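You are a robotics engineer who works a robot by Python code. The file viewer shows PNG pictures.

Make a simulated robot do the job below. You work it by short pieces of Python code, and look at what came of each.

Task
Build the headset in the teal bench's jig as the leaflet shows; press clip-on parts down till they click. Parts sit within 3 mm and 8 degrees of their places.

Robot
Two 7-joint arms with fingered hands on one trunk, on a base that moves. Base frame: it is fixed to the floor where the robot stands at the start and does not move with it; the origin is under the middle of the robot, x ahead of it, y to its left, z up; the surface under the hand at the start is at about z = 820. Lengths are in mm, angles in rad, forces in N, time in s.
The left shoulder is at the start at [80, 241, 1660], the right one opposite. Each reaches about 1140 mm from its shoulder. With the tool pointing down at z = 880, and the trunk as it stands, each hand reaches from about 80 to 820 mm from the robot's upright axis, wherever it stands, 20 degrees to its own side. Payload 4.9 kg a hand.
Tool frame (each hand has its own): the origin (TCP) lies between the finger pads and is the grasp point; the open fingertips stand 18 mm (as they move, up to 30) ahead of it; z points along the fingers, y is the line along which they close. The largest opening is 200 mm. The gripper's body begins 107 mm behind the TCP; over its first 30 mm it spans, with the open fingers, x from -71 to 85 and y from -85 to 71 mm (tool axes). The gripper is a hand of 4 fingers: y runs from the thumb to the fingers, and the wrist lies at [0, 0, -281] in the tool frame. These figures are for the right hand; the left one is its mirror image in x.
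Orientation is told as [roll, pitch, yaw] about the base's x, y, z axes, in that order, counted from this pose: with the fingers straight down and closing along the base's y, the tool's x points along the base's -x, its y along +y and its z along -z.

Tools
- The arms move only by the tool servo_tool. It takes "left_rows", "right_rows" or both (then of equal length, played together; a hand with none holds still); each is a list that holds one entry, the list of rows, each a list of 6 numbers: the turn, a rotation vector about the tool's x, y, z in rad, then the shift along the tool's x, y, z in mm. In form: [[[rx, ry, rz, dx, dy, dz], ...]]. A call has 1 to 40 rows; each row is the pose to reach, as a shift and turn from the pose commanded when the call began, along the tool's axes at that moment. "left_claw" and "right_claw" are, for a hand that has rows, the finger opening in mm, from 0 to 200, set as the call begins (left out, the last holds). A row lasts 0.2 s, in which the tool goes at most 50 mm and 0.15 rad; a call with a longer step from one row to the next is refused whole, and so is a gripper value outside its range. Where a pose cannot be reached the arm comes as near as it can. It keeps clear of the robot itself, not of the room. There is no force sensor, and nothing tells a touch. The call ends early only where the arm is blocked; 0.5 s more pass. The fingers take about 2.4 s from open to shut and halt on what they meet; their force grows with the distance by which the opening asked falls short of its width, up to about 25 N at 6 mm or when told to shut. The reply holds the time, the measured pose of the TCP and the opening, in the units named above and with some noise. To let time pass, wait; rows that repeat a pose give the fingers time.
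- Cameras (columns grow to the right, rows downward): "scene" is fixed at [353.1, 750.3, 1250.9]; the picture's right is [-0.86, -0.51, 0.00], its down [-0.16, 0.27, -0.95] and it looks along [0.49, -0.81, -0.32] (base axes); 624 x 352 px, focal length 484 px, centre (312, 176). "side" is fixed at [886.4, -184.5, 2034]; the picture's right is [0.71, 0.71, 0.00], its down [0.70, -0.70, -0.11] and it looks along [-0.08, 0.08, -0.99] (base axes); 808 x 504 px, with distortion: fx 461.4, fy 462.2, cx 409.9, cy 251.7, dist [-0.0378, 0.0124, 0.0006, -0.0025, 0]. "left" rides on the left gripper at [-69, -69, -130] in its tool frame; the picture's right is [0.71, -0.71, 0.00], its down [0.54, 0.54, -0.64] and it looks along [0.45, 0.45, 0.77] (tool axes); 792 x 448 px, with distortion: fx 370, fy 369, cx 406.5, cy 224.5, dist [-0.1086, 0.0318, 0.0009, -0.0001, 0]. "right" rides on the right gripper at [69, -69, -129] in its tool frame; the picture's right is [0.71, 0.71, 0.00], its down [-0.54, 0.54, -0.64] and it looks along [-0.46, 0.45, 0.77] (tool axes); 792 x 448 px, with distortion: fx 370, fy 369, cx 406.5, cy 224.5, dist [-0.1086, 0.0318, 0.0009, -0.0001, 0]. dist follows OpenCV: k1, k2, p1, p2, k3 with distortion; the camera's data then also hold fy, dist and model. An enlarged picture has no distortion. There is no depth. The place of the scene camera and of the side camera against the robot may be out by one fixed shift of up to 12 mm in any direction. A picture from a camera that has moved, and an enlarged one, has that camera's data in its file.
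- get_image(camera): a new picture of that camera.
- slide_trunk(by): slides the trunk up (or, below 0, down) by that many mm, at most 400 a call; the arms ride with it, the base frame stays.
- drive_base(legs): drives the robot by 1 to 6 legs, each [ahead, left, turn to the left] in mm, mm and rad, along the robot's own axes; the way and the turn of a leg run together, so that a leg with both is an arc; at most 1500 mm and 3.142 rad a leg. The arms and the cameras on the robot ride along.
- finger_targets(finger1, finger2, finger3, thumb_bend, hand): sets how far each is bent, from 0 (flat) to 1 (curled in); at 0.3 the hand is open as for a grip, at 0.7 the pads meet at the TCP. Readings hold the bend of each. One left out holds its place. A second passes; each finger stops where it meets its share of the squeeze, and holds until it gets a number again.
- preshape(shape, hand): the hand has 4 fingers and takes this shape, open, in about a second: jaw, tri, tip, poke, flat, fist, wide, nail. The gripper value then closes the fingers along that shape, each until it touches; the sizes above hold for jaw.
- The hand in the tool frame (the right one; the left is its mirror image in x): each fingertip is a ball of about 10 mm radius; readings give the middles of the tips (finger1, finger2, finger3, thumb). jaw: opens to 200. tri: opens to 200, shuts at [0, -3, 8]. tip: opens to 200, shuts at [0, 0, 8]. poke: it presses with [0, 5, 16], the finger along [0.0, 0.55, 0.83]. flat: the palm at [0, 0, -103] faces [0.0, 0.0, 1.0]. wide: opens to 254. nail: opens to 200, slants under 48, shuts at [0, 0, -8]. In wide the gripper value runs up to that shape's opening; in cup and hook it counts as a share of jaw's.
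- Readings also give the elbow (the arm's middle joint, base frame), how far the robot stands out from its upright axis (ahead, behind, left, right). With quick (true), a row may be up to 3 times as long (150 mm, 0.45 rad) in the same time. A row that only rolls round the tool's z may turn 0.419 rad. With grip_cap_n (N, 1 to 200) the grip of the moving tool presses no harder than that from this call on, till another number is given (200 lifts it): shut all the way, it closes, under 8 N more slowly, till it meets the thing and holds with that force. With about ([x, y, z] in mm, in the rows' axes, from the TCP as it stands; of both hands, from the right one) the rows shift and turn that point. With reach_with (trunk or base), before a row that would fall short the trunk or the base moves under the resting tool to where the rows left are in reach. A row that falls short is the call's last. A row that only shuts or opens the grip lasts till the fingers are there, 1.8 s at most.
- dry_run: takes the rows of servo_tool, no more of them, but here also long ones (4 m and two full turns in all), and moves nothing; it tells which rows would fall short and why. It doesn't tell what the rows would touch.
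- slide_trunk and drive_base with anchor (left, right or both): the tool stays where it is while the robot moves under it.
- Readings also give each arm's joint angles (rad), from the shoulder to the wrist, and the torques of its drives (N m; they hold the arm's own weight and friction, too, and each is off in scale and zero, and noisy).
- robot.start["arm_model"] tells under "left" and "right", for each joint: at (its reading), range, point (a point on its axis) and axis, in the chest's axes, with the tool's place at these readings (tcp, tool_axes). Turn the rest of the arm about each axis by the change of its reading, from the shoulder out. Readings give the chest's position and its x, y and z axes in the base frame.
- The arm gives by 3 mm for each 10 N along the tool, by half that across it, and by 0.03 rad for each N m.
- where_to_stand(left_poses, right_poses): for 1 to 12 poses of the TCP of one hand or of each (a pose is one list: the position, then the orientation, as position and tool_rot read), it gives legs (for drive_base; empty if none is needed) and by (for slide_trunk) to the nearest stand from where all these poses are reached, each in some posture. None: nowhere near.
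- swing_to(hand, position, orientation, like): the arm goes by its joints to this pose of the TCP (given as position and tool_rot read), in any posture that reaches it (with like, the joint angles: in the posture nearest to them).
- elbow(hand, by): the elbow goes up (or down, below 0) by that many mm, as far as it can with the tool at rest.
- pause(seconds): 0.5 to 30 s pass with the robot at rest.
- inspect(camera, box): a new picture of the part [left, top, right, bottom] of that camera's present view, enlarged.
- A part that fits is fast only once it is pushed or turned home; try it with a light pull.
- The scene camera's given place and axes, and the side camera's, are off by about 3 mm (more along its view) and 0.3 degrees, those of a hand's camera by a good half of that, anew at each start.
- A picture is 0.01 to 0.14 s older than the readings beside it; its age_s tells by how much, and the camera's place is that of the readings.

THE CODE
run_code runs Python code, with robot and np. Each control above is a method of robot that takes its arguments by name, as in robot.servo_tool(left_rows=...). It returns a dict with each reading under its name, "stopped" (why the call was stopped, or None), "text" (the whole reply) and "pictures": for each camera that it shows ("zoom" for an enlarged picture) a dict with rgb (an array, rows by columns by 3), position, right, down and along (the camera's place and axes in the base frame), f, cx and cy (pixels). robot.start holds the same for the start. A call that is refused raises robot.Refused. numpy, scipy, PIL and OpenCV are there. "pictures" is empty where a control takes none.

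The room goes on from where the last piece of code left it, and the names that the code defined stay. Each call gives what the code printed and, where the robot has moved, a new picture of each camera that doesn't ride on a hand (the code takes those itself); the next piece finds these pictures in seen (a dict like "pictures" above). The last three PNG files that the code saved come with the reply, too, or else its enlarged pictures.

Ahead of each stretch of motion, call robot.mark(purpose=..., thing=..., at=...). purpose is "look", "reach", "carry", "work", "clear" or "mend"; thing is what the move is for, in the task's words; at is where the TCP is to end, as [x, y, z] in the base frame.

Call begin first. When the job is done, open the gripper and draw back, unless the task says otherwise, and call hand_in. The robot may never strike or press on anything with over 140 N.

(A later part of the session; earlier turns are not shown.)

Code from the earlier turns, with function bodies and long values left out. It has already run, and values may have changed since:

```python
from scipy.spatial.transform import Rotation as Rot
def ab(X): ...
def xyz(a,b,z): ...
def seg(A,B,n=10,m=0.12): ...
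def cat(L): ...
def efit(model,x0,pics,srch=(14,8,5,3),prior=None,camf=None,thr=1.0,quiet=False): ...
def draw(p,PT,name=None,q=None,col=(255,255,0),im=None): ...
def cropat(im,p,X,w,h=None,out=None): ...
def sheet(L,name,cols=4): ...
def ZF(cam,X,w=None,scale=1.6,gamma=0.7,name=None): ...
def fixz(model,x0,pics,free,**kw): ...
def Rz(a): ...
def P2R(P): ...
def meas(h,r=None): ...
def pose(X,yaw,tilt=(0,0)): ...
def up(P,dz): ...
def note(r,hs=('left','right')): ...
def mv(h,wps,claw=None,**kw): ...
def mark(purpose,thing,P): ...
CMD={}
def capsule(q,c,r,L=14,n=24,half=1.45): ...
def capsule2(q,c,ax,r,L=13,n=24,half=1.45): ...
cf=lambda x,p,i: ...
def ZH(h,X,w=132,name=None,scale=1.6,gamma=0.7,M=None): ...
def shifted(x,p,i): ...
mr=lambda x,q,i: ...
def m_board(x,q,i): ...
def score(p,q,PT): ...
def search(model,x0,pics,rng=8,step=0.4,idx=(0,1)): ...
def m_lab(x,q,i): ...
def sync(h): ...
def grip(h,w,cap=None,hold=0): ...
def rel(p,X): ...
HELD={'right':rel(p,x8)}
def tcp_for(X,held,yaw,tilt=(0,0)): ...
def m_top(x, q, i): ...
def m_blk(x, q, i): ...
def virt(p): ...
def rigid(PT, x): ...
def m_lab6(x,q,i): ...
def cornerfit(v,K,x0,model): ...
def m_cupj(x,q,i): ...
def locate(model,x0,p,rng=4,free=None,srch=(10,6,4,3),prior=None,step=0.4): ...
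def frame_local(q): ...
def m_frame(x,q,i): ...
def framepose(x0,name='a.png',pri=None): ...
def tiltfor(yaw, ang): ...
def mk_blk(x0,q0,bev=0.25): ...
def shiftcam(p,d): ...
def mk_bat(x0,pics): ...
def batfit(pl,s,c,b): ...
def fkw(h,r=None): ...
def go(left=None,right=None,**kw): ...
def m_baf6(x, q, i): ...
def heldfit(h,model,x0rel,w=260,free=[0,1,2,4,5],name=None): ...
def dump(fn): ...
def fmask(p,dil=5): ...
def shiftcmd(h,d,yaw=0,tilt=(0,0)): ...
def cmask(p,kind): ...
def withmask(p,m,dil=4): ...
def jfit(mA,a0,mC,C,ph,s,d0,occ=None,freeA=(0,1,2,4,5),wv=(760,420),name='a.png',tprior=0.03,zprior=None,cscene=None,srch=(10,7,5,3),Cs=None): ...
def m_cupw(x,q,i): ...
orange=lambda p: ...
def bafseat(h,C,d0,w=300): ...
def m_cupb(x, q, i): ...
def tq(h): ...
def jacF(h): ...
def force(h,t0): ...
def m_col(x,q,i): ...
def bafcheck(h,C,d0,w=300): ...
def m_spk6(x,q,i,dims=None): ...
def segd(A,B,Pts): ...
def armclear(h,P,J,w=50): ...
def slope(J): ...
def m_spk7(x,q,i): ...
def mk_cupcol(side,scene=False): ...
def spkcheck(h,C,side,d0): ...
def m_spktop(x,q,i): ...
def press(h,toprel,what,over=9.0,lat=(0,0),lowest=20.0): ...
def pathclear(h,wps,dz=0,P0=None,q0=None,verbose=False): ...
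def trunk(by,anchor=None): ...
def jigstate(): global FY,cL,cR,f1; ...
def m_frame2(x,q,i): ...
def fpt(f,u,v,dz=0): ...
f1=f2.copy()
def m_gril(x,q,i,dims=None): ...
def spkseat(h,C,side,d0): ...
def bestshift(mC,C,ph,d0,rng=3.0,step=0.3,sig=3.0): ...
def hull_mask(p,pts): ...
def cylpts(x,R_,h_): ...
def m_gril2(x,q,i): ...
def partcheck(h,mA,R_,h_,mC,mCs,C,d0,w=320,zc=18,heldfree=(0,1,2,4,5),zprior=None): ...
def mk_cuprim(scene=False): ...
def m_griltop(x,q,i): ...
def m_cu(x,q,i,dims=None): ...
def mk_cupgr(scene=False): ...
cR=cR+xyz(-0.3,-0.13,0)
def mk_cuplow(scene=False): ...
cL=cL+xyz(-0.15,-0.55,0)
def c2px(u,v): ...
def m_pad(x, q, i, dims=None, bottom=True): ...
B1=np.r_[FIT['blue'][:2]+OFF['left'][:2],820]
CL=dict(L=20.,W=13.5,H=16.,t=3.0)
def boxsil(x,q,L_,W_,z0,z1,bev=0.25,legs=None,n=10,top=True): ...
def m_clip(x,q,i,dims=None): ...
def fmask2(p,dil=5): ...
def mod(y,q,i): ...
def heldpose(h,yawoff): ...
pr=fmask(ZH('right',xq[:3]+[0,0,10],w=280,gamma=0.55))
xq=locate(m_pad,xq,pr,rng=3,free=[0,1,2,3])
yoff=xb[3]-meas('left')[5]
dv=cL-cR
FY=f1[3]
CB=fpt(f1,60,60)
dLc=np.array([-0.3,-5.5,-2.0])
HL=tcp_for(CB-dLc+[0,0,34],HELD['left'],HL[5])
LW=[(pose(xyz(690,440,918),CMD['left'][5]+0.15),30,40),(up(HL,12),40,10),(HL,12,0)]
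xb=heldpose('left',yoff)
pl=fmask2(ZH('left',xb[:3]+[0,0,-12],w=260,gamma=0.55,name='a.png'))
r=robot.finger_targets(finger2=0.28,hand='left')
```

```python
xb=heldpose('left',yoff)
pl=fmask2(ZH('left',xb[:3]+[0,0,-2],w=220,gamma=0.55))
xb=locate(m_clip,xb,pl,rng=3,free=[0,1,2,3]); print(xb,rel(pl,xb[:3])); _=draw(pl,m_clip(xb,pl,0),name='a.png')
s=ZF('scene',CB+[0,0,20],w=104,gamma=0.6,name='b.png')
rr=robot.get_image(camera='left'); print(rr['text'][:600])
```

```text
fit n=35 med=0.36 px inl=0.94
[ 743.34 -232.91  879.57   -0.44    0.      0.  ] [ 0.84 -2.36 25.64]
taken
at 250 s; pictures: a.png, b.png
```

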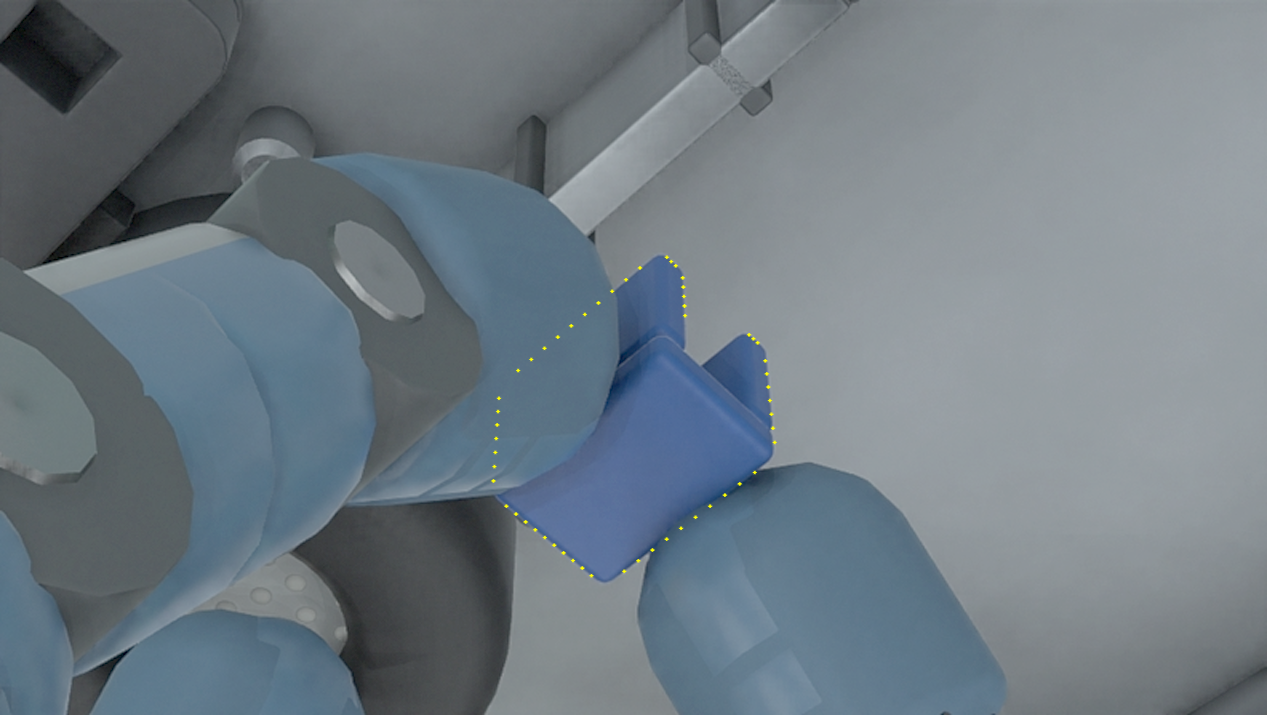

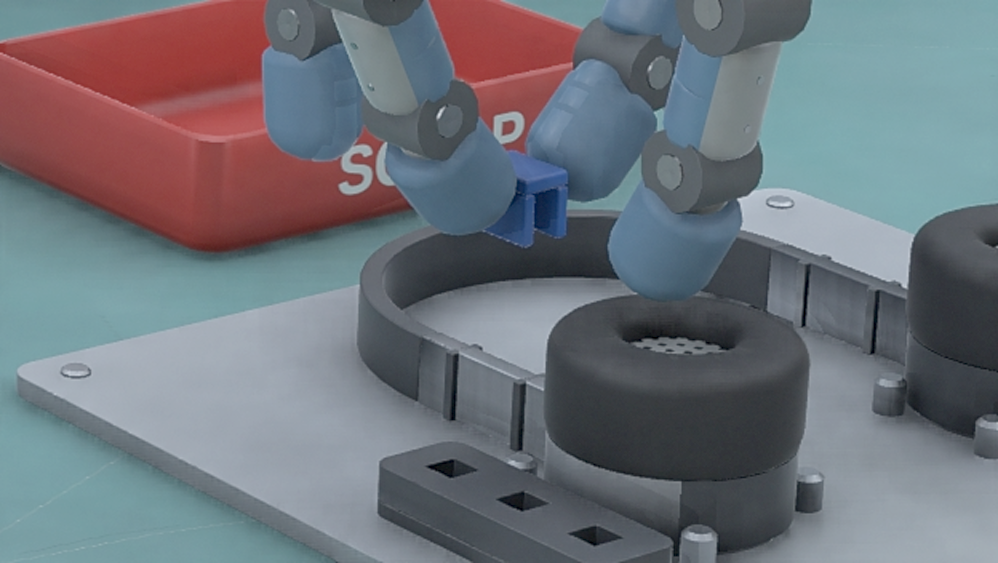

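```python
r=robot.finger_targets(finger1=0.8,finger2=0.28,finger3=0.8,thumb_bend=0.57,hand='left'); note(r,('left',))
print(r['left_fingertips'],r['left_bend'],r['left_width'])
xb=heldpose('left',yoff)
pl=fmask2(ZH('left',xb[:3]+[0,0,-2],w=220,gamma=0.55))
xb=locate(m_clip,xb,pl,rng=3,free=[0,1,2,3]); print(xb,rel(pl,xb[:3])); _=draw(pl,m_clip(xb,pl,0),name='a.png')
s=ZF('scene',CB+[0,0,20],w=104,gamma=0.6,name='b.png')
```

```text
t251.6 left abz [766.96 121.88 905.1 ] yaw -294.2 err [-0.1  -0.26  0.43] [-3. -1.  6.] w 50.1 q [-1.06 -0.06  0.56  1.89  0.03 -1.84 -2.44] chest z 1564.1
[[-12.9, -0.1, 9.8], [-0.4, 62.2, 19.6], [17.1, -0.5, 9.6], [-0.7, -63.7, 16.1]] [0.68, 0.47, 0.67, 0.34] 50.1
  fit n=32 med=0.34 px inl=0.84
[ 743.25 -232.91  879.91   -0.44    0.      0.  ] [ 0.84 -2.38 25.2 ]
at 252 s; pictures: scene, side, a.png, b.png
```

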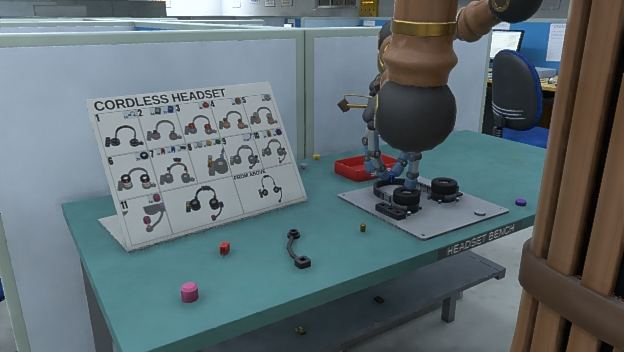

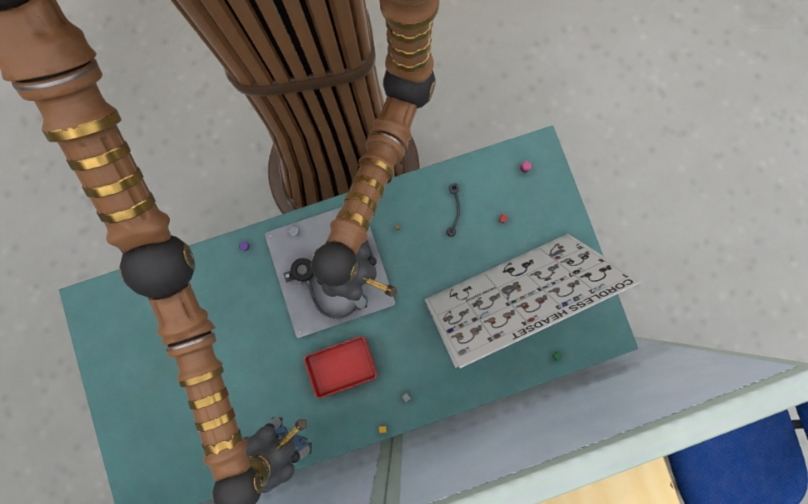

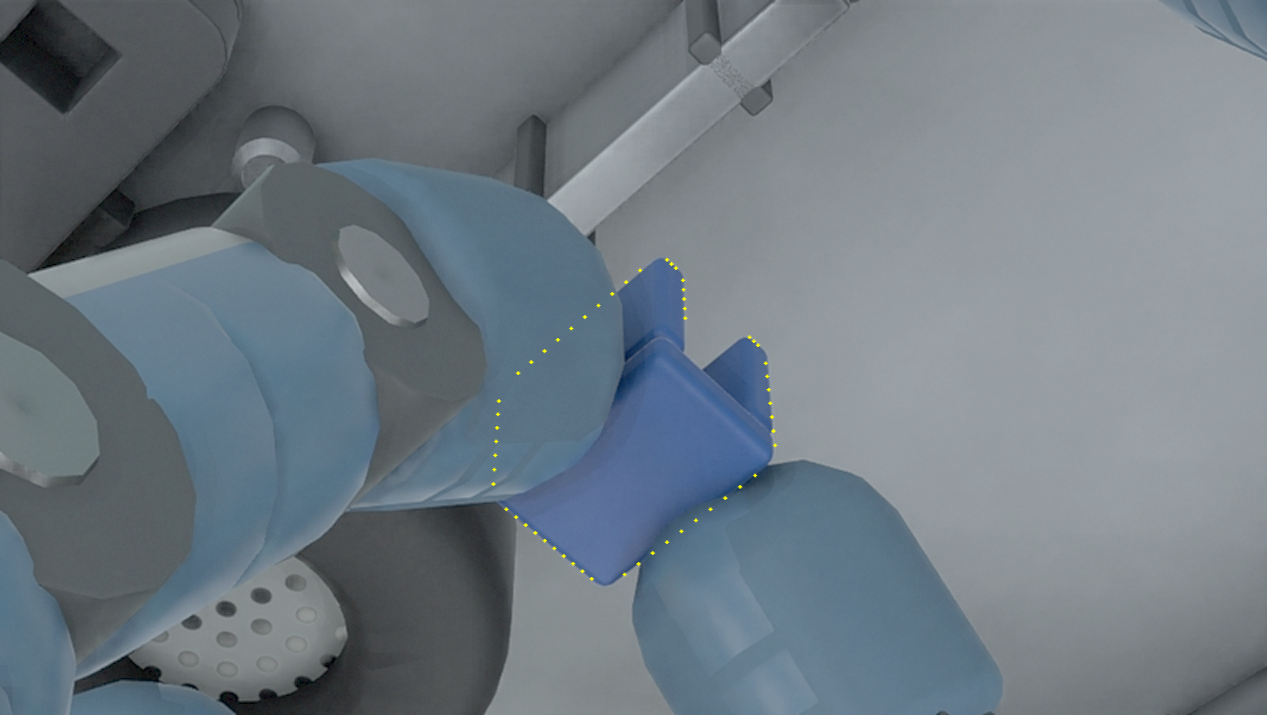

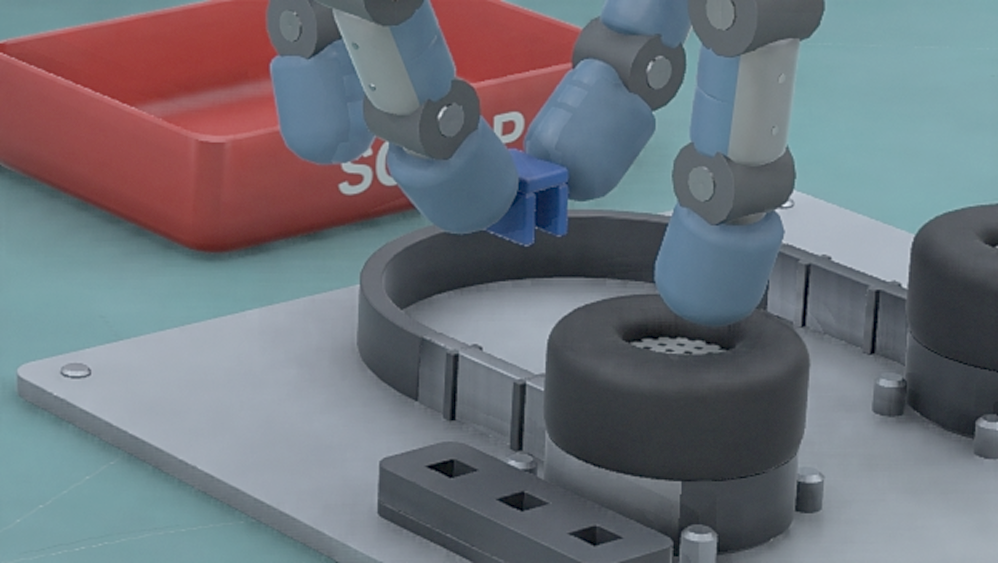

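```python
for k in range(4):
    r=robot.finger_targets(finger1=0.8,finger2=0.27,finger3=0.8,thumb_bend=0.3 if k<2 else 0.3,hand='left'); note(r,())
    ft=np.array(r['left_fingertips']); print(r['t'],ft.tolist(),r['left_bend'],'sep',ft[2,0]-ft[0,0])
    if ft[2,0]-ft[0,0]>32 or ft[1,1]>105: break
xb=heldpose('left',yoff)
pl=fmask2(ZH('left',xb[:3]+[0,0,-2],w=220,gamma=0.55))
xb=locate(m_clip,xb,pl,rng=3,free=[0,1,2,3]); print(xb,rel(pl,xb[:3])); _=draw(pl,m_clip(xb,pl,0),name='a.png')
s=ZF('scene',CB+[0,0,20],w=130,gamma=0.6,name='b.png')
```

```text
252.8 [[-12.9, -0.1, 9.8], [1.0, 76.9, 18.7], [17.1, -0.5, 9.6], [-0.3, -89.6, 13.2]] [0.68, 0.42, 0.67, 0.48] sep 30.0
254.1 [[-14.2, 0.5, 10.0], [-0.4, 93.5, 13.5], [18.3, 0.0, 8.6], [-0.2, -106.5, 9.7]] [0.67, 0.36, 0.66, 0.32] sep 32.5
  fit n=39 med=0.41 px inl=0.79
[ 743.01 -233.28  879.62   -0.45    0.      0.  ] [ 1.31 -2.22 25.48]
at 254 s; pictures: scene, side, a.png, b.png
```

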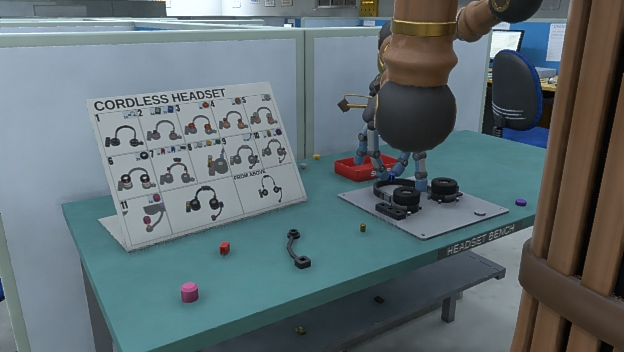

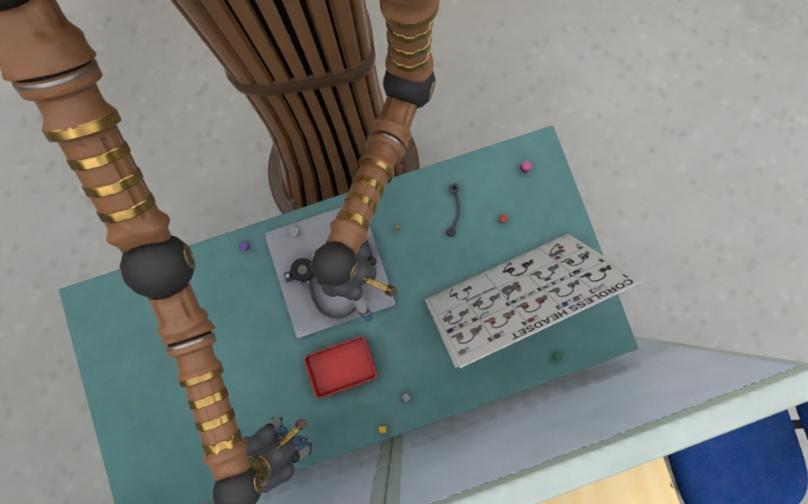

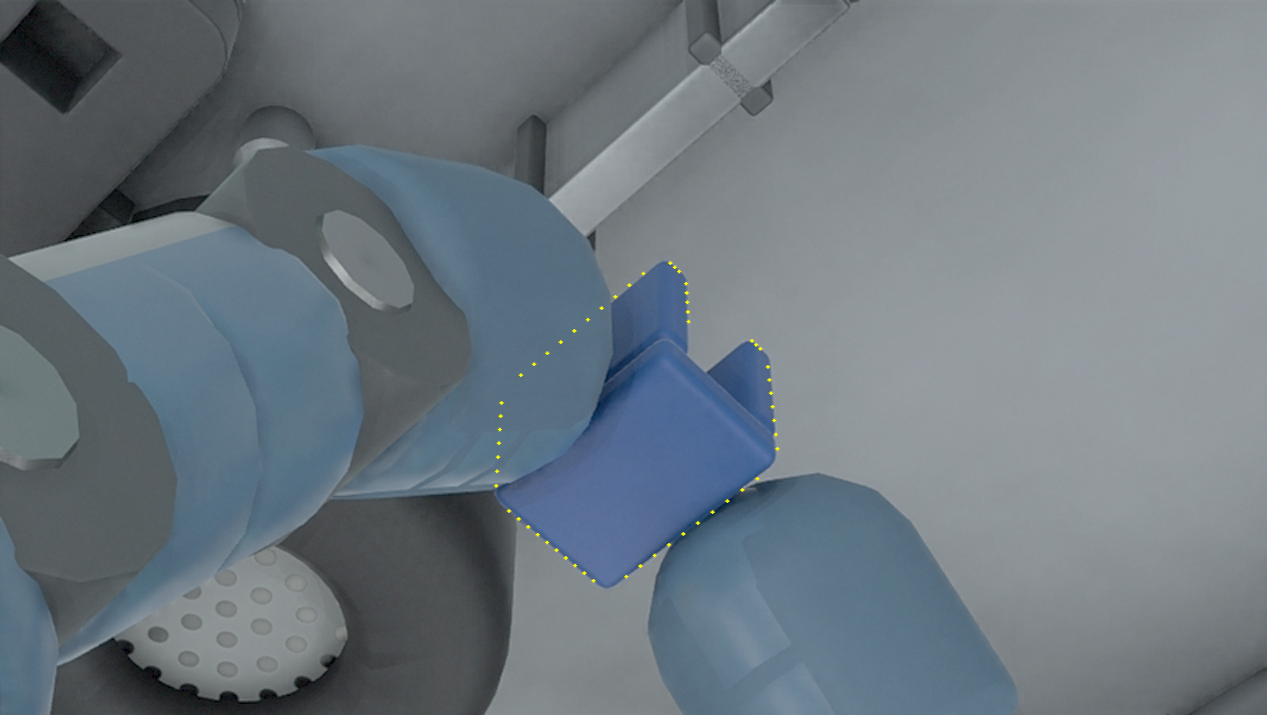

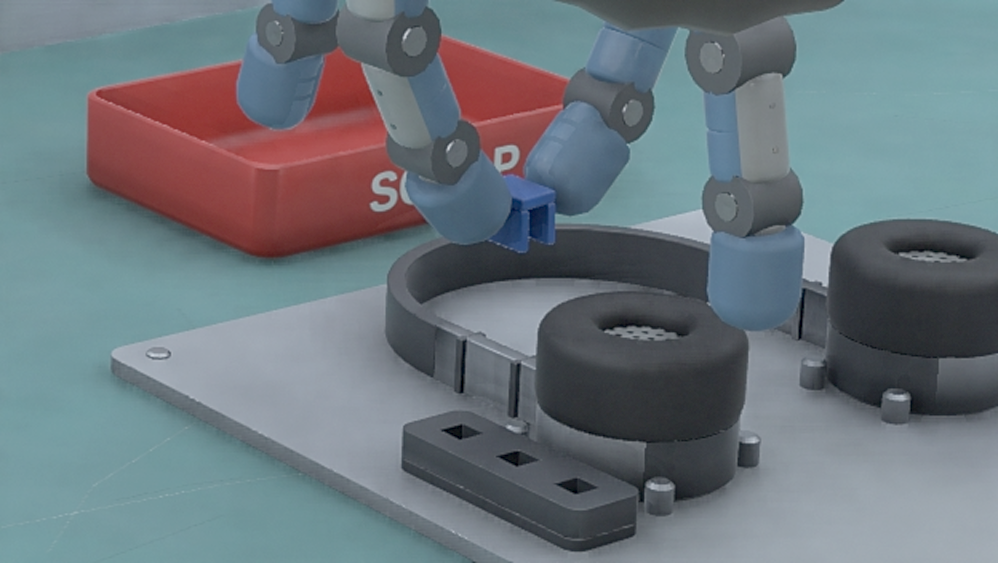

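```python
r=robot.finger_targets(finger1=0.8,finger2=0.27,finger3=0.8,thumb_bend=0.34,hand='left'); note(r,())
ft=np.array(r['left_fingertips']); print(r['t'],ft.tolist(),r['left_bend'],'sep',ft[2,0]-ft[0,0])
def m_arm(x,q,i,ribs=True):
    # x: band top centre at the clip's place (u=60), yaw
    x6=np.r_[x[:3],x[3] if len(x)>3 else FY,0,0]; c=Rz(x6[3]).T@(q['position']-x6[:3]); sg=1 if c[1]>0 else -1
    L=[]
    for s_ in (1,-1):
        L+=[seg((-10,s_*2.45,0),(10,s_*2.45,0),12,0.05),seg((14,s_*2.45,0),(24,s_*2.45,0),6,0.1),seg((-28,s_*2.45,0),(-14,s_*2.45,0),6,0.1)]
    L+=[seg((-10,sg*2.5,-18),(10,sg*2.5,-18),10,0.15)]
    for u_ in (-RB['u'],RB['u']):
        su=1 if c[0]>u_ else -1
        L+=[seg((u_-su*RB['w'],sg*RB['v'],-17),(u_-su*RB['w'],sg*RB['v'],-1),8),seg((u_+su*RB['w'],sg*2.5,-17),(u_+su*RB['w'],sg*2.5,-1),8)]
        L+=[seg((u_-RB['w'],-sg*RB['v'],0),(u_+RB['w'],-sg*RB['v'],0),3,0.25),seg((u_-su*RB['w'],-sg*2.7,0),(u_-su*RB['w'],-sg*RB['v'],0),3,0.25)]
    return rigid(cat(L),x6)
RB=dict(u=12.,w=1.1,v=4.8)
xb=heldpose('left',yoff)
pl=fmask2(ZH('left',xb[:3]+[0,0,-14],w=240,gamma=0.55))
xb=locate(m_clip,xb,pl,rng=3,free=[0,1,2,3]); print(xb,rel(pl,xb[:3]))
def mod(y,q,i):
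    RB.update(u=y[3],w=y[4],v=y[5]); return m_arm(np.r_[y[:2],846.1,y[2]],q,i)
xa=search(m_arm,np.r_[CB-dLc,FY],[pl],rng=3)
y=efit(mod,np.r_[xa[:2],FY,12,1.1,4.8],[pl],srch=(10,7,5,3)); print(y,np.degrees(y[2]),ab(np.r_[y[:2],846.1]-CB)); RB.update(u=y[3],w=y[4],v=y[5])
_=draw(pl,mod(y,pl,0),name='a.png',col=(0,255,0),im=draw(pl,m_clip(xb,pl,0)))
```

```text
255.1 [[-11.9, 0.1, 8.4], [0.3, 107.9, 9.1], [17.7, -0.4, 9.2], [-0.2, -107.6, 7.7]] [0.69, 0.31, 0.66, 0.35] sep 29.6
  fit n=31 med=0.31 px inl=0.84
[ 742.3  -233.47  879.99   -0.43    0.      0.  ] [ 1.78 -1.65 25.11]
  fit n=85 med=0.32 px inl=0.95
[ 746.4  -233.06   -0.44   12.07    1.19    4.58] -25.215405278190957 [0.94 6.12 2.03]
at 255 s; pictures: scene, side, a.png
```

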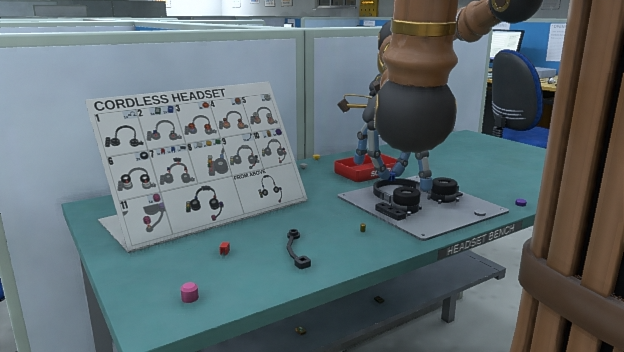

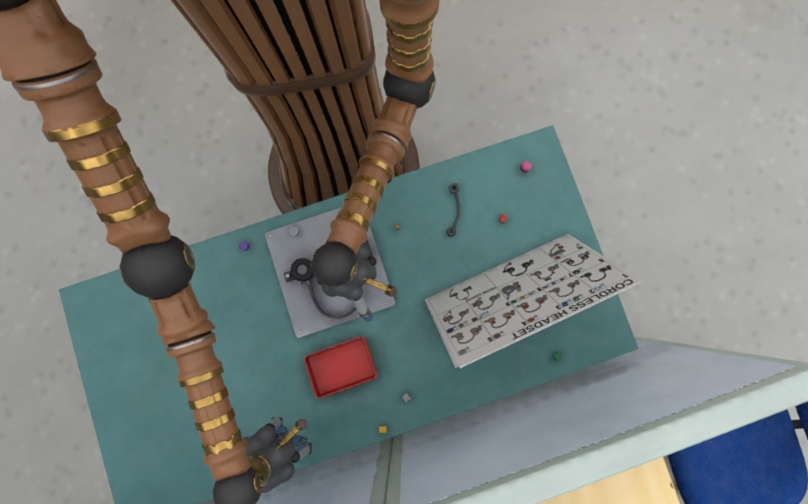

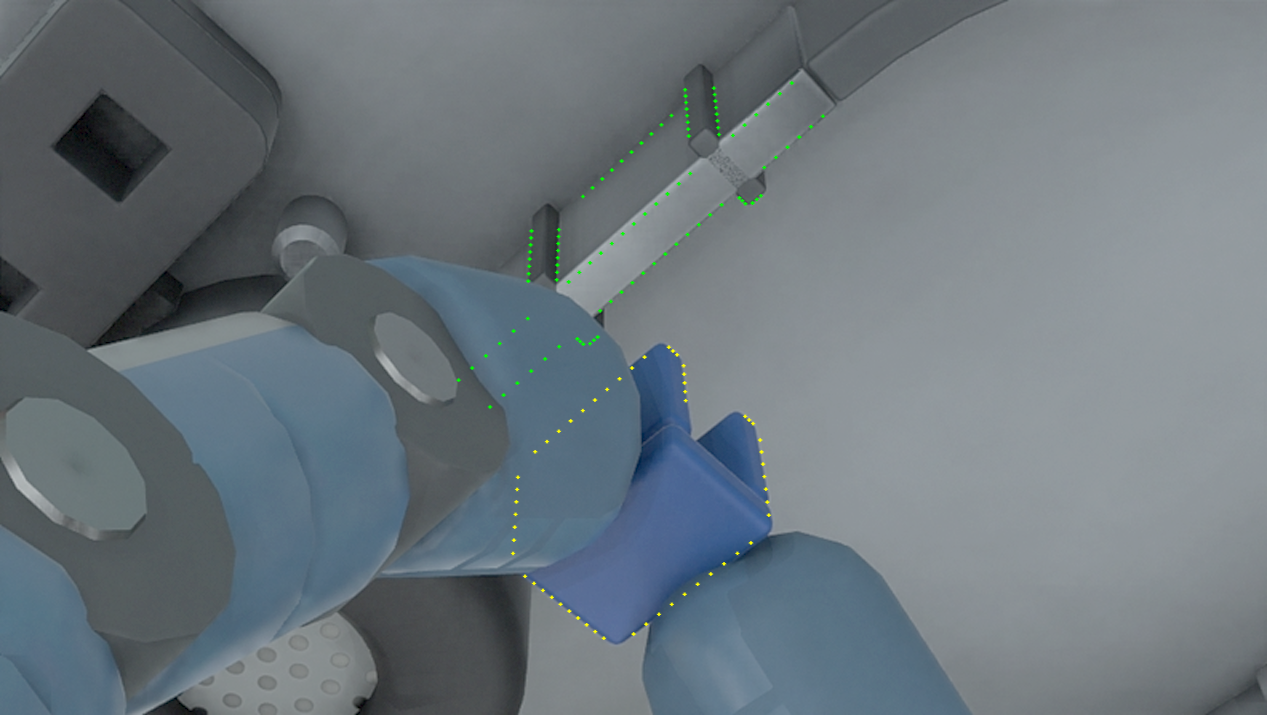

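```python
s=fmask2(ZF('scene',CB+[0,0,20],w=104,gamma=0.6),3)
def relfit(mA,x0,ph,s,d0,free=(0,1,2,3,4,5),tp=0.15,dprior=1.5,name='b.png',wv=(620,260),zc=8,srch=(12,8,6,4,3)):
    """part in hand+scene; x0 in hand frame; d: hand->scene shift"""
    fa=list(free)
    def un(y):
        a=np.array(x0,float); a[fa]=y[:len(fa)]; return a
    def mod(y,q,i):
        a=un(y)
        if i==1: a[:3]+=y[-3:]
        return mA(a,q,i)
    xs=search(mA,np.r_[x0[:3]+d0,x0[3:]],[s],rng=3,step=0.4); xs=search(mA,xs,[s],rng=2.5,step=0.4,idx=(0,2))
    y=efit(mod,np.r_[np.array(x0)[fa],xs[:3]-x0[:3]],[ph,s],srch=srch,prior=lambda y:np.r_[un(y)[4:6]/tp,(y[-3:]-d0)/dprior])
    a=un(y); print('rel',rel(ph,a[:3]),'yaw-FY %.1f'%(np.degrees(a[3]-FY)),'tilt about u,v',np.degrees(Rz(FY).T@np.r_[a[4:6],0])[:2],'d',y[-3:])
    sheet([cropat(draw(q,mod(y,q,i)),q,a[:3]+[0,0,zc]+(y[-3:] if i else 0),w,w*0.9,650) for i,(q,w) in enumerate(zip((ph,s),wv))],name,2)
    return a,y[-3:]
xb,d=relfit(m_clip,xb,pl,s,np.array([-2.5,-5,-2.0]))
```

```text
fit n=64 med=0.28 px inl=0.97
rel [ 1.15 -1.72 24.81] yaw-FY -0.3 tilt about u,v [2.94 0.49] d [-3.95 -5.05 -1.91]
at 255 s; pictures: b.png
```

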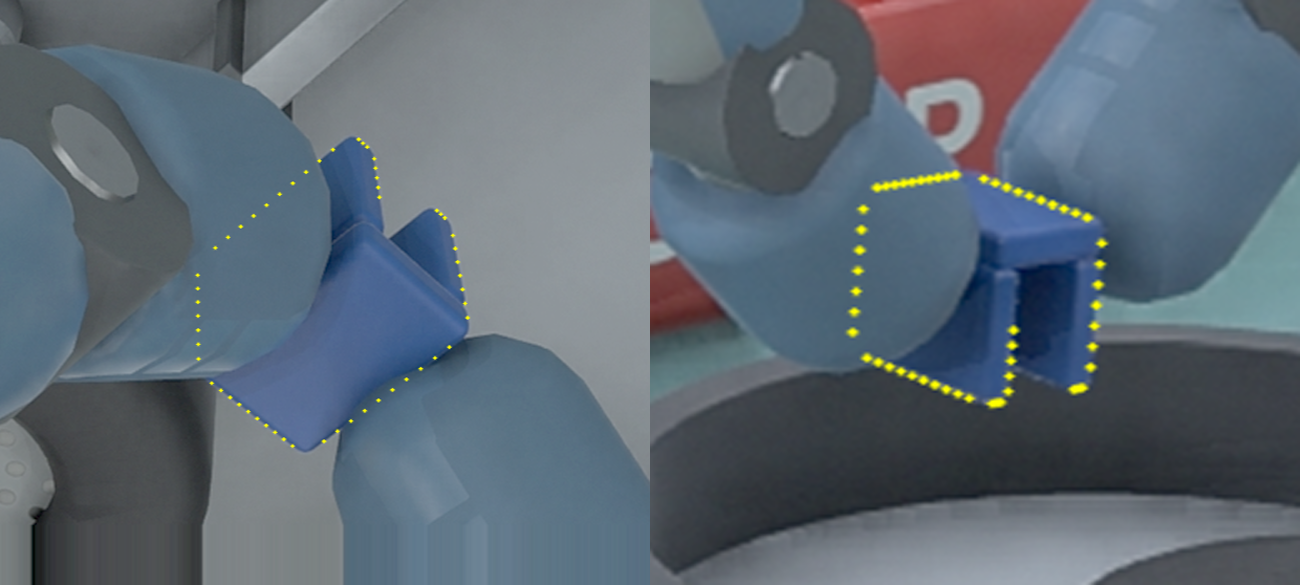

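```python
def moveheld(h,Xpart,delta,drot=(0,0,0)):
    """command that shifts the point Xpart (hand frame) by delta and turns the hand by drot (world rotvec) about it"""
    P=CMD[h].copy(); M=meas(h); lever=M[:3]-np.array(Xpart[:3]); dR=Rot.from_rotvec(drot).as_matrix()
    Q=P.copy(); Q[:3]+=delta+dR@lever-lever; Q[3]+=drot[0]; Q[4]+=drot[1]; Q[5]+=drot[2]; return Q
Xband=np.r_[y[:2],CB[2]-d[2]]
T1=moveheld('left',xb,Xband+[0,0,4]-xb[:3],(-xb[4]*0.9,-xb[5]*0.9,FY-xb[3]))
HELD['left']=rel(pl,xb[:3])
r=mv('left',[(up(T1,14),10,5),(T1,7,0)])
def clipcheck(h,mA,C,mC,d0,yoff,tilt0=(0,0),w=240,maskf=None,free=(0,1,2,3,4,5),zc=8,wv=(620,260),tp=0.15):
    maskf=maskf or fmask2
    x0=heldpose(h,yoff); x0[3]=(x0[3]-FY+np.pi/2)%np.pi+FY-np.pi/2; x0[4:6]=tilt0
    ph=maskf(ZH(h,x0[:3],w=w,gamma=0.55)); s=maskf(ZF('scene',C+[0,0,8],w=104,gamma=0.6),3)
    a,d=relfit(mA,x0,ph,s,np.array(d0),free=free,zc=zc,wv=wv,tp=tp)
    print('scene: part-target uvz',Rz(FY).T@(a[:3]+d-C))
    return a,d,ph,s
def bandfit(ph,a,d,C,mC=None,dims=None):
    mC=mC or m_arm; L_,W_,H_=dims or (CL['L'],CL['W'],CL['H'])
    pts=rigid((np.array([[i*L_/2,j*W_/2,k*H_] for i in (1,-1) for j in (1,-1) for k in (0,1)]),np.zeros((8,3))),a)[0]
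    q=withmask(ph,hull_mask(ph,pts),3)
    dd=bestshift(mC,np.r_[C,FY],q,d,rng=2.0)
    x=fixz(mC,np.r_[C-dd,FY],[q],(0,1),srch=(8,6,4,3))
    e=Rz(FY).T@(a[:3]-x[:3]); print('hand: part-target uvz',e)
    draw(ph,mC(x,ph,0),name='a.png',col=(0,255,0)); return x,e
xb,d,pl,s=clipcheck('left',m_clip,CB,m_arm,d,yoff)
xa,e=bandfit(pl,xb,d,CB)
```

```text
t256.2 left abz [770.06 125.54 874.6 ] yaw -293.9 err [0.21 0.67 0.34] [3. 1. 5.] w 92.5 q [-1.04 -0.09  0.56  1.84  0.07 -1.74 -2.43] chest z 1564.1
   fk-true [-9.93 -1.68 -1.75]  read-true [-5.34 -1.07 -3.95]
  fit n=64 med=0.21 px inl=1.00
rel [ 0.7  -1.63 24.97] yaw-FY -0.6 tilt about u,v [3.35 0.06] d [-4.41 -5.71 -1.03]
scene: part-target uvz [-0.92  0.52  4.59]
  fit n=43 med=0.30 px inl=0.84
hand: part-target uvz [-0.08  0.32  4.59]
at 256 s; pictures: scene, side, b.png, a.png
```

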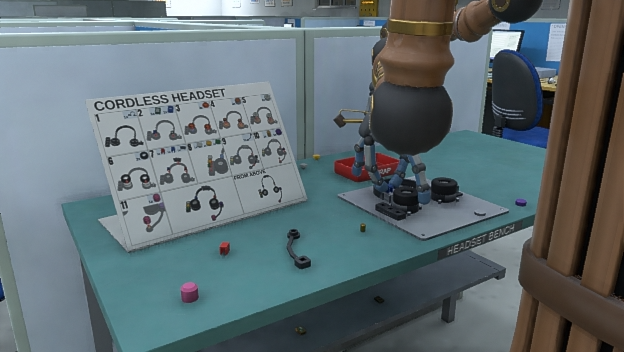

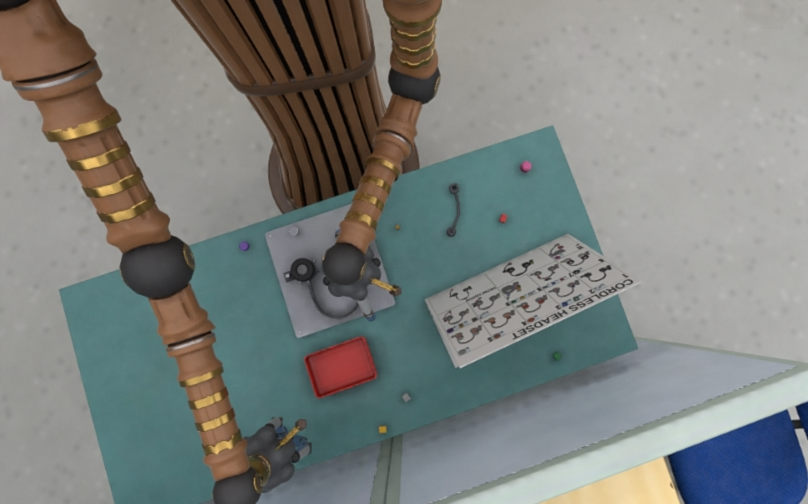

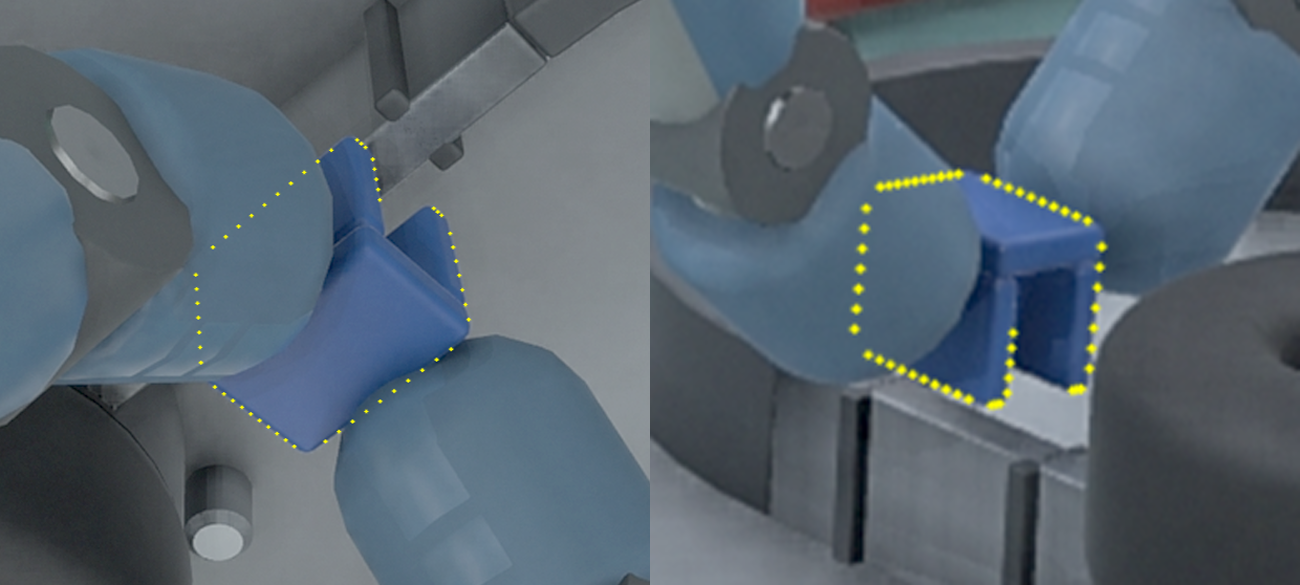

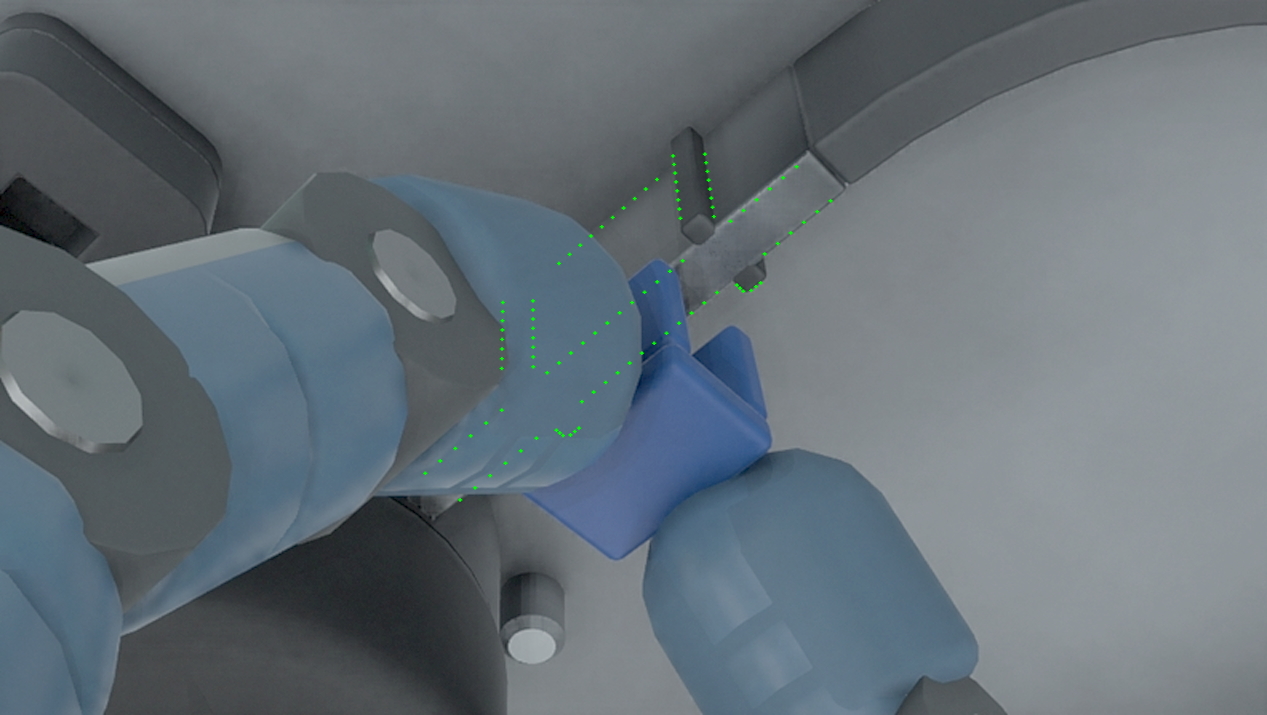

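```python
def uv(u,v,z=0): return Rz(FY)@np.array([u,v,z],float)
t0=tq('left')
Pa=shiftcmd('left',uv(0.4,-0.3,-3.5))
r=mv('left',[(Pa,3,0),(up(Pa,-12.5),3,0)])
print(force('left',t0),r['left_fingertips'])
xb,d,pl,s=clipcheck('left',m_clip,CB,m_arm,d,yoff)
xa,e=bandfit(pl,xb,d,CB)
```

```text
t257.7 left abz [770.46 124.95 859.3 ] yaw -293.9 err [0.08 0.41 1.04] [ 2. -2.  5.] w 92.8 q [-1.04 -0.09  0.55  1.81  0.07 -1.7  -2.44] chest z 1564.1
   fk-true [-9.15 -1.61 -1.92]  read-true [-5.35 -1.36 -3.25]
(np.float64(-0.07081278920964765), array([ 0.75, -0.75, -0.66])) [[-12.3, 0.3, 7.5], [-0.8, 109.3, 8.3], [17.7, -0.4, 9.2], [-0.2, -107.6, 7.7]]
  fit n=61 med=0.29 px inl=0.84
rel [ 0.34 -2.02 24.14] yaw-FY 1.2 tilt about u,v [ 1.09 -0.34] d [-5.01 -5.82 -1.92]
scene: part-target uvz [ -0.55  -0.01 -10.78]
  fit n=38 med=0.36 px inl=0.89
hand: part-target uvz [  0.03  -0.03 -10.78]
at 258 s; pictures: scene, side, b.png, a.png
```

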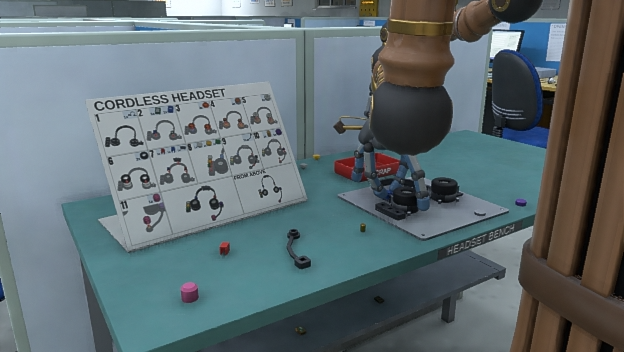

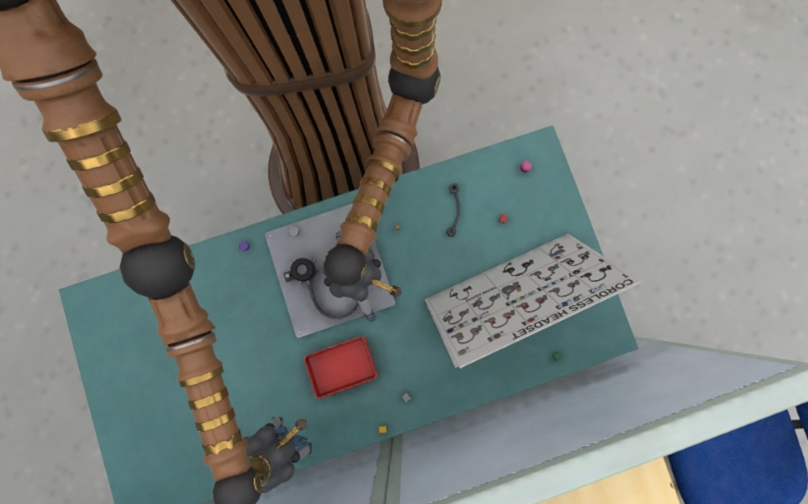

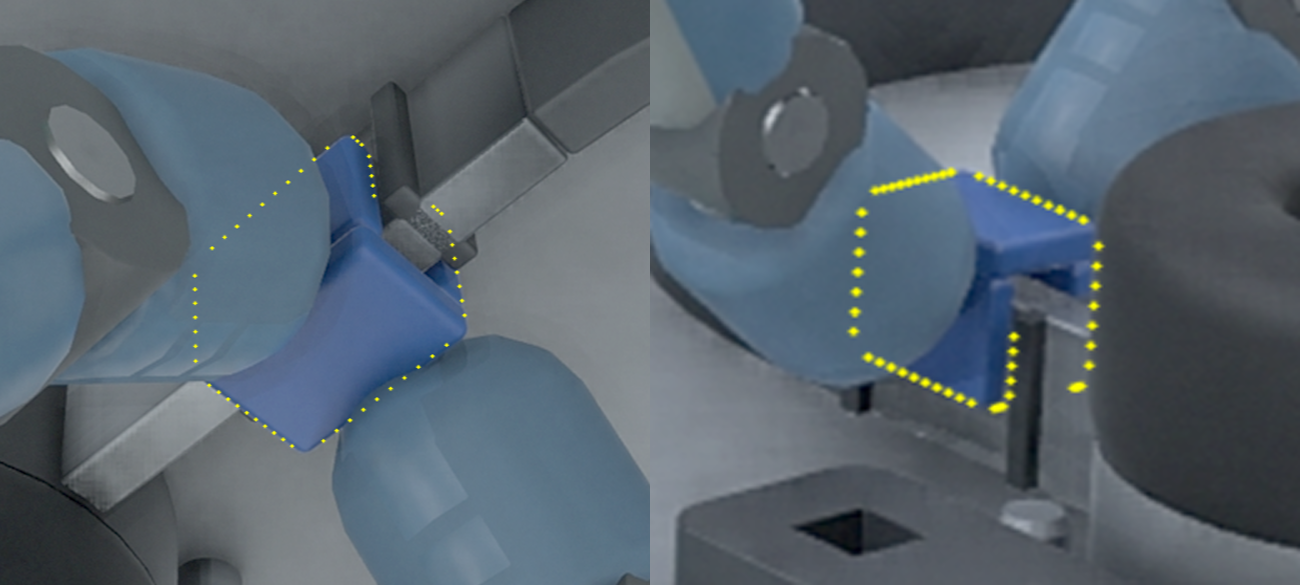

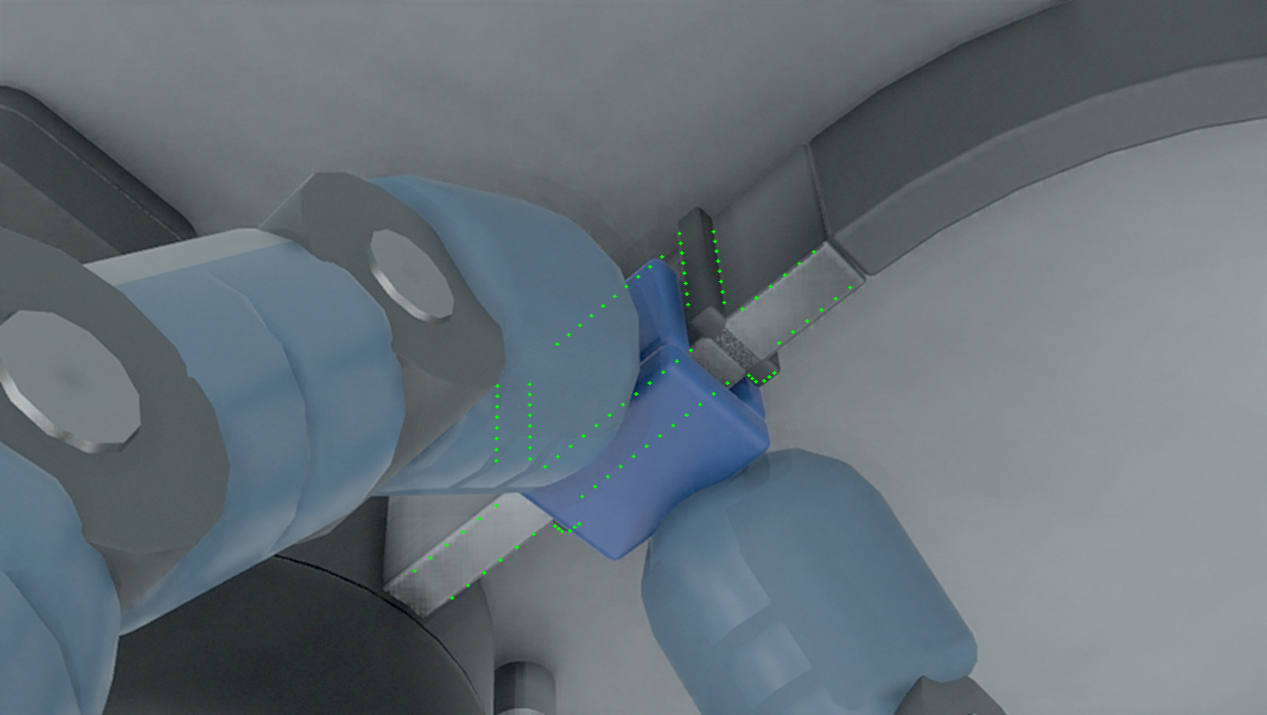

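```python
r=mv('left',[(up(CMD['left'],-2.3),2.5,0)])
print(force('left',t0))
def fingers(h,f1_,f2_,f3_,th_):
    r=robot.finger_targets(finger1=f1_,finger2=f2_,finger3=f3_,thumb_bend=th_,hand=h); note(r,())
    print('t%.1f'%r['t'],r[h+'_fingertips'],r[h+'_bend']); return r
mark('clear','blue clip',CMD['left'])
r=fingers('left',0.645,0.29,0.645,0.34)
xb,d,pl,s=clipcheck('left',m_clip,CB,m_arm,d,yoff)
```

```text
t258.2 left abz [771.09 125.04 857.3 ] yaw -293.9 err [0.68 0.21 1.34] [ 2. -2.  5.] w 92.8 q [-1.04 -0.09  0.55  1.8   0.07 -1.69 -2.44] chest z 1564.1
   fk-true [-8.59 -2.   -0.79]  read-true [-4.72 -1.27 -2.95]
(np.float64(-1.602599646312923), array([ 1.61, -1.87, -3.02]))
t259.5 [[-17.2, -0.1, 7.7], [-0.2, 113.1, 7.5], [23.5, 0.5, 8.8], [-0.2, -107.6, 7.7]] [0.67, 0.28, 0.64, 0.35]
  fit n=76 med=0.32 px inl=0.97
rel [ 0.96 -1.9  23.64] yaw-FY -0.9 tilt about u,v [ 0.9  -0.68] d [-4.97 -5.83 -1.49]
scene: part-target uvz [  0.05  -0.39 -12.02]
at 259 s; pictures: scene, side, b.png
```

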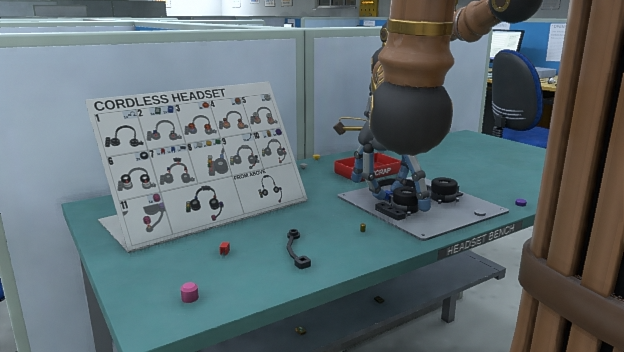

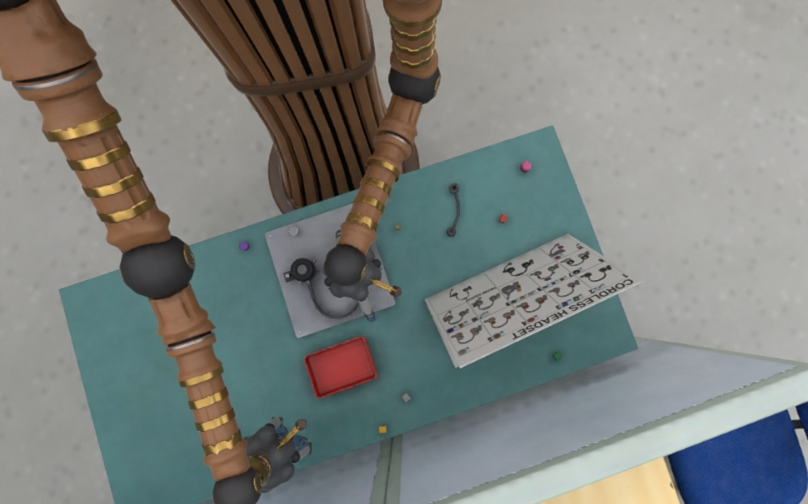

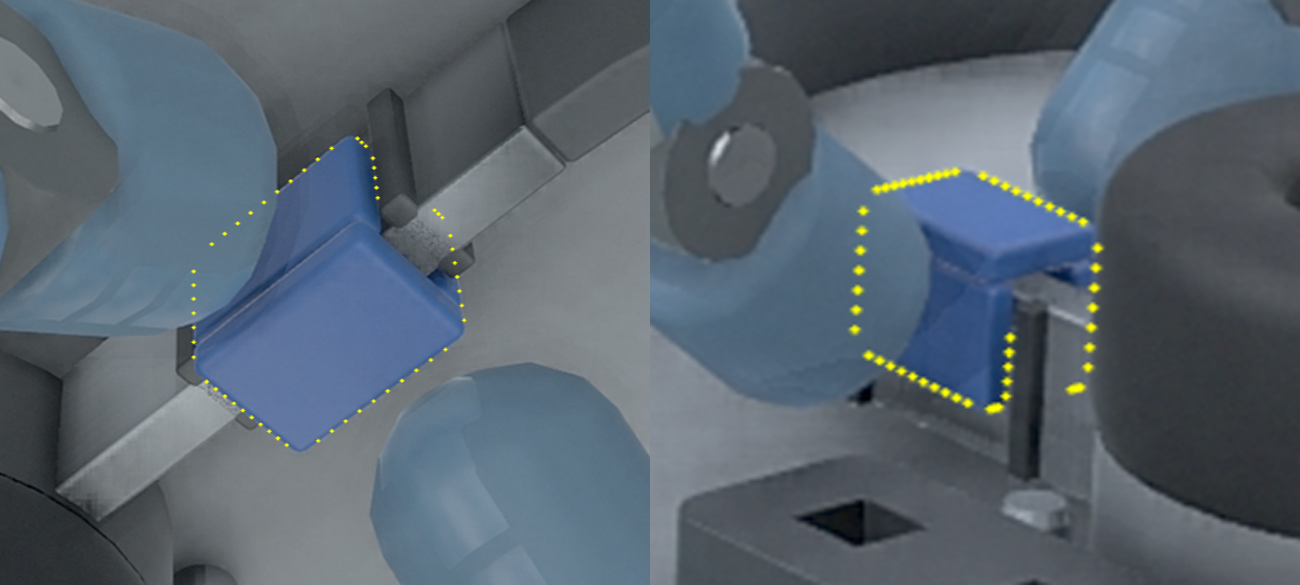

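```python
top=xb[:3]+[0,0,CL['H']]; M=meas('left')
B=CMD['left'].copy(); B[3:5]=0; B[:3]+=top+[0,0,22.5]-M[:3]
mark('work','press the blue clip home',up(B,-9))
r=mv('left',[(up(CMD['left'],12),10,4),(up(B,4),8,0)],grip_cap_n=200)
r=fingers('left',0.74,0.28,0.74,0.35)
pl=ZH('left',top,w=240,gamma=0.55,name='a.png')
s=ZF('scene',CB+[0,0,8],w=104,gamma=0.6,name='b.png')
```

```text
t260.8 left abz [772.37 121.77 876.7 ] yaw -294.3 err [-0.72 -0.62  1.2 ] [ 0.  3. -1.] w 92.2 q [-1.04 -0.05  0.55  1.82  0.03 -1.77 -2.45] chest z 1564.1
   fk-true [-9.2  -1.2  -2.03]  read-true [-5.6  -2.63 -3.09]
t261.8 [[-7.9, 0.5, 5.0], [-0.2, 113.1, 7.5], [7.7, -0.8, 5.4], [-0.9, -100.9, 8.2]] [0.71, 0.28, 0.71, 0.36]
at 262 s; pictures: scene, side, a.png, b.png
```

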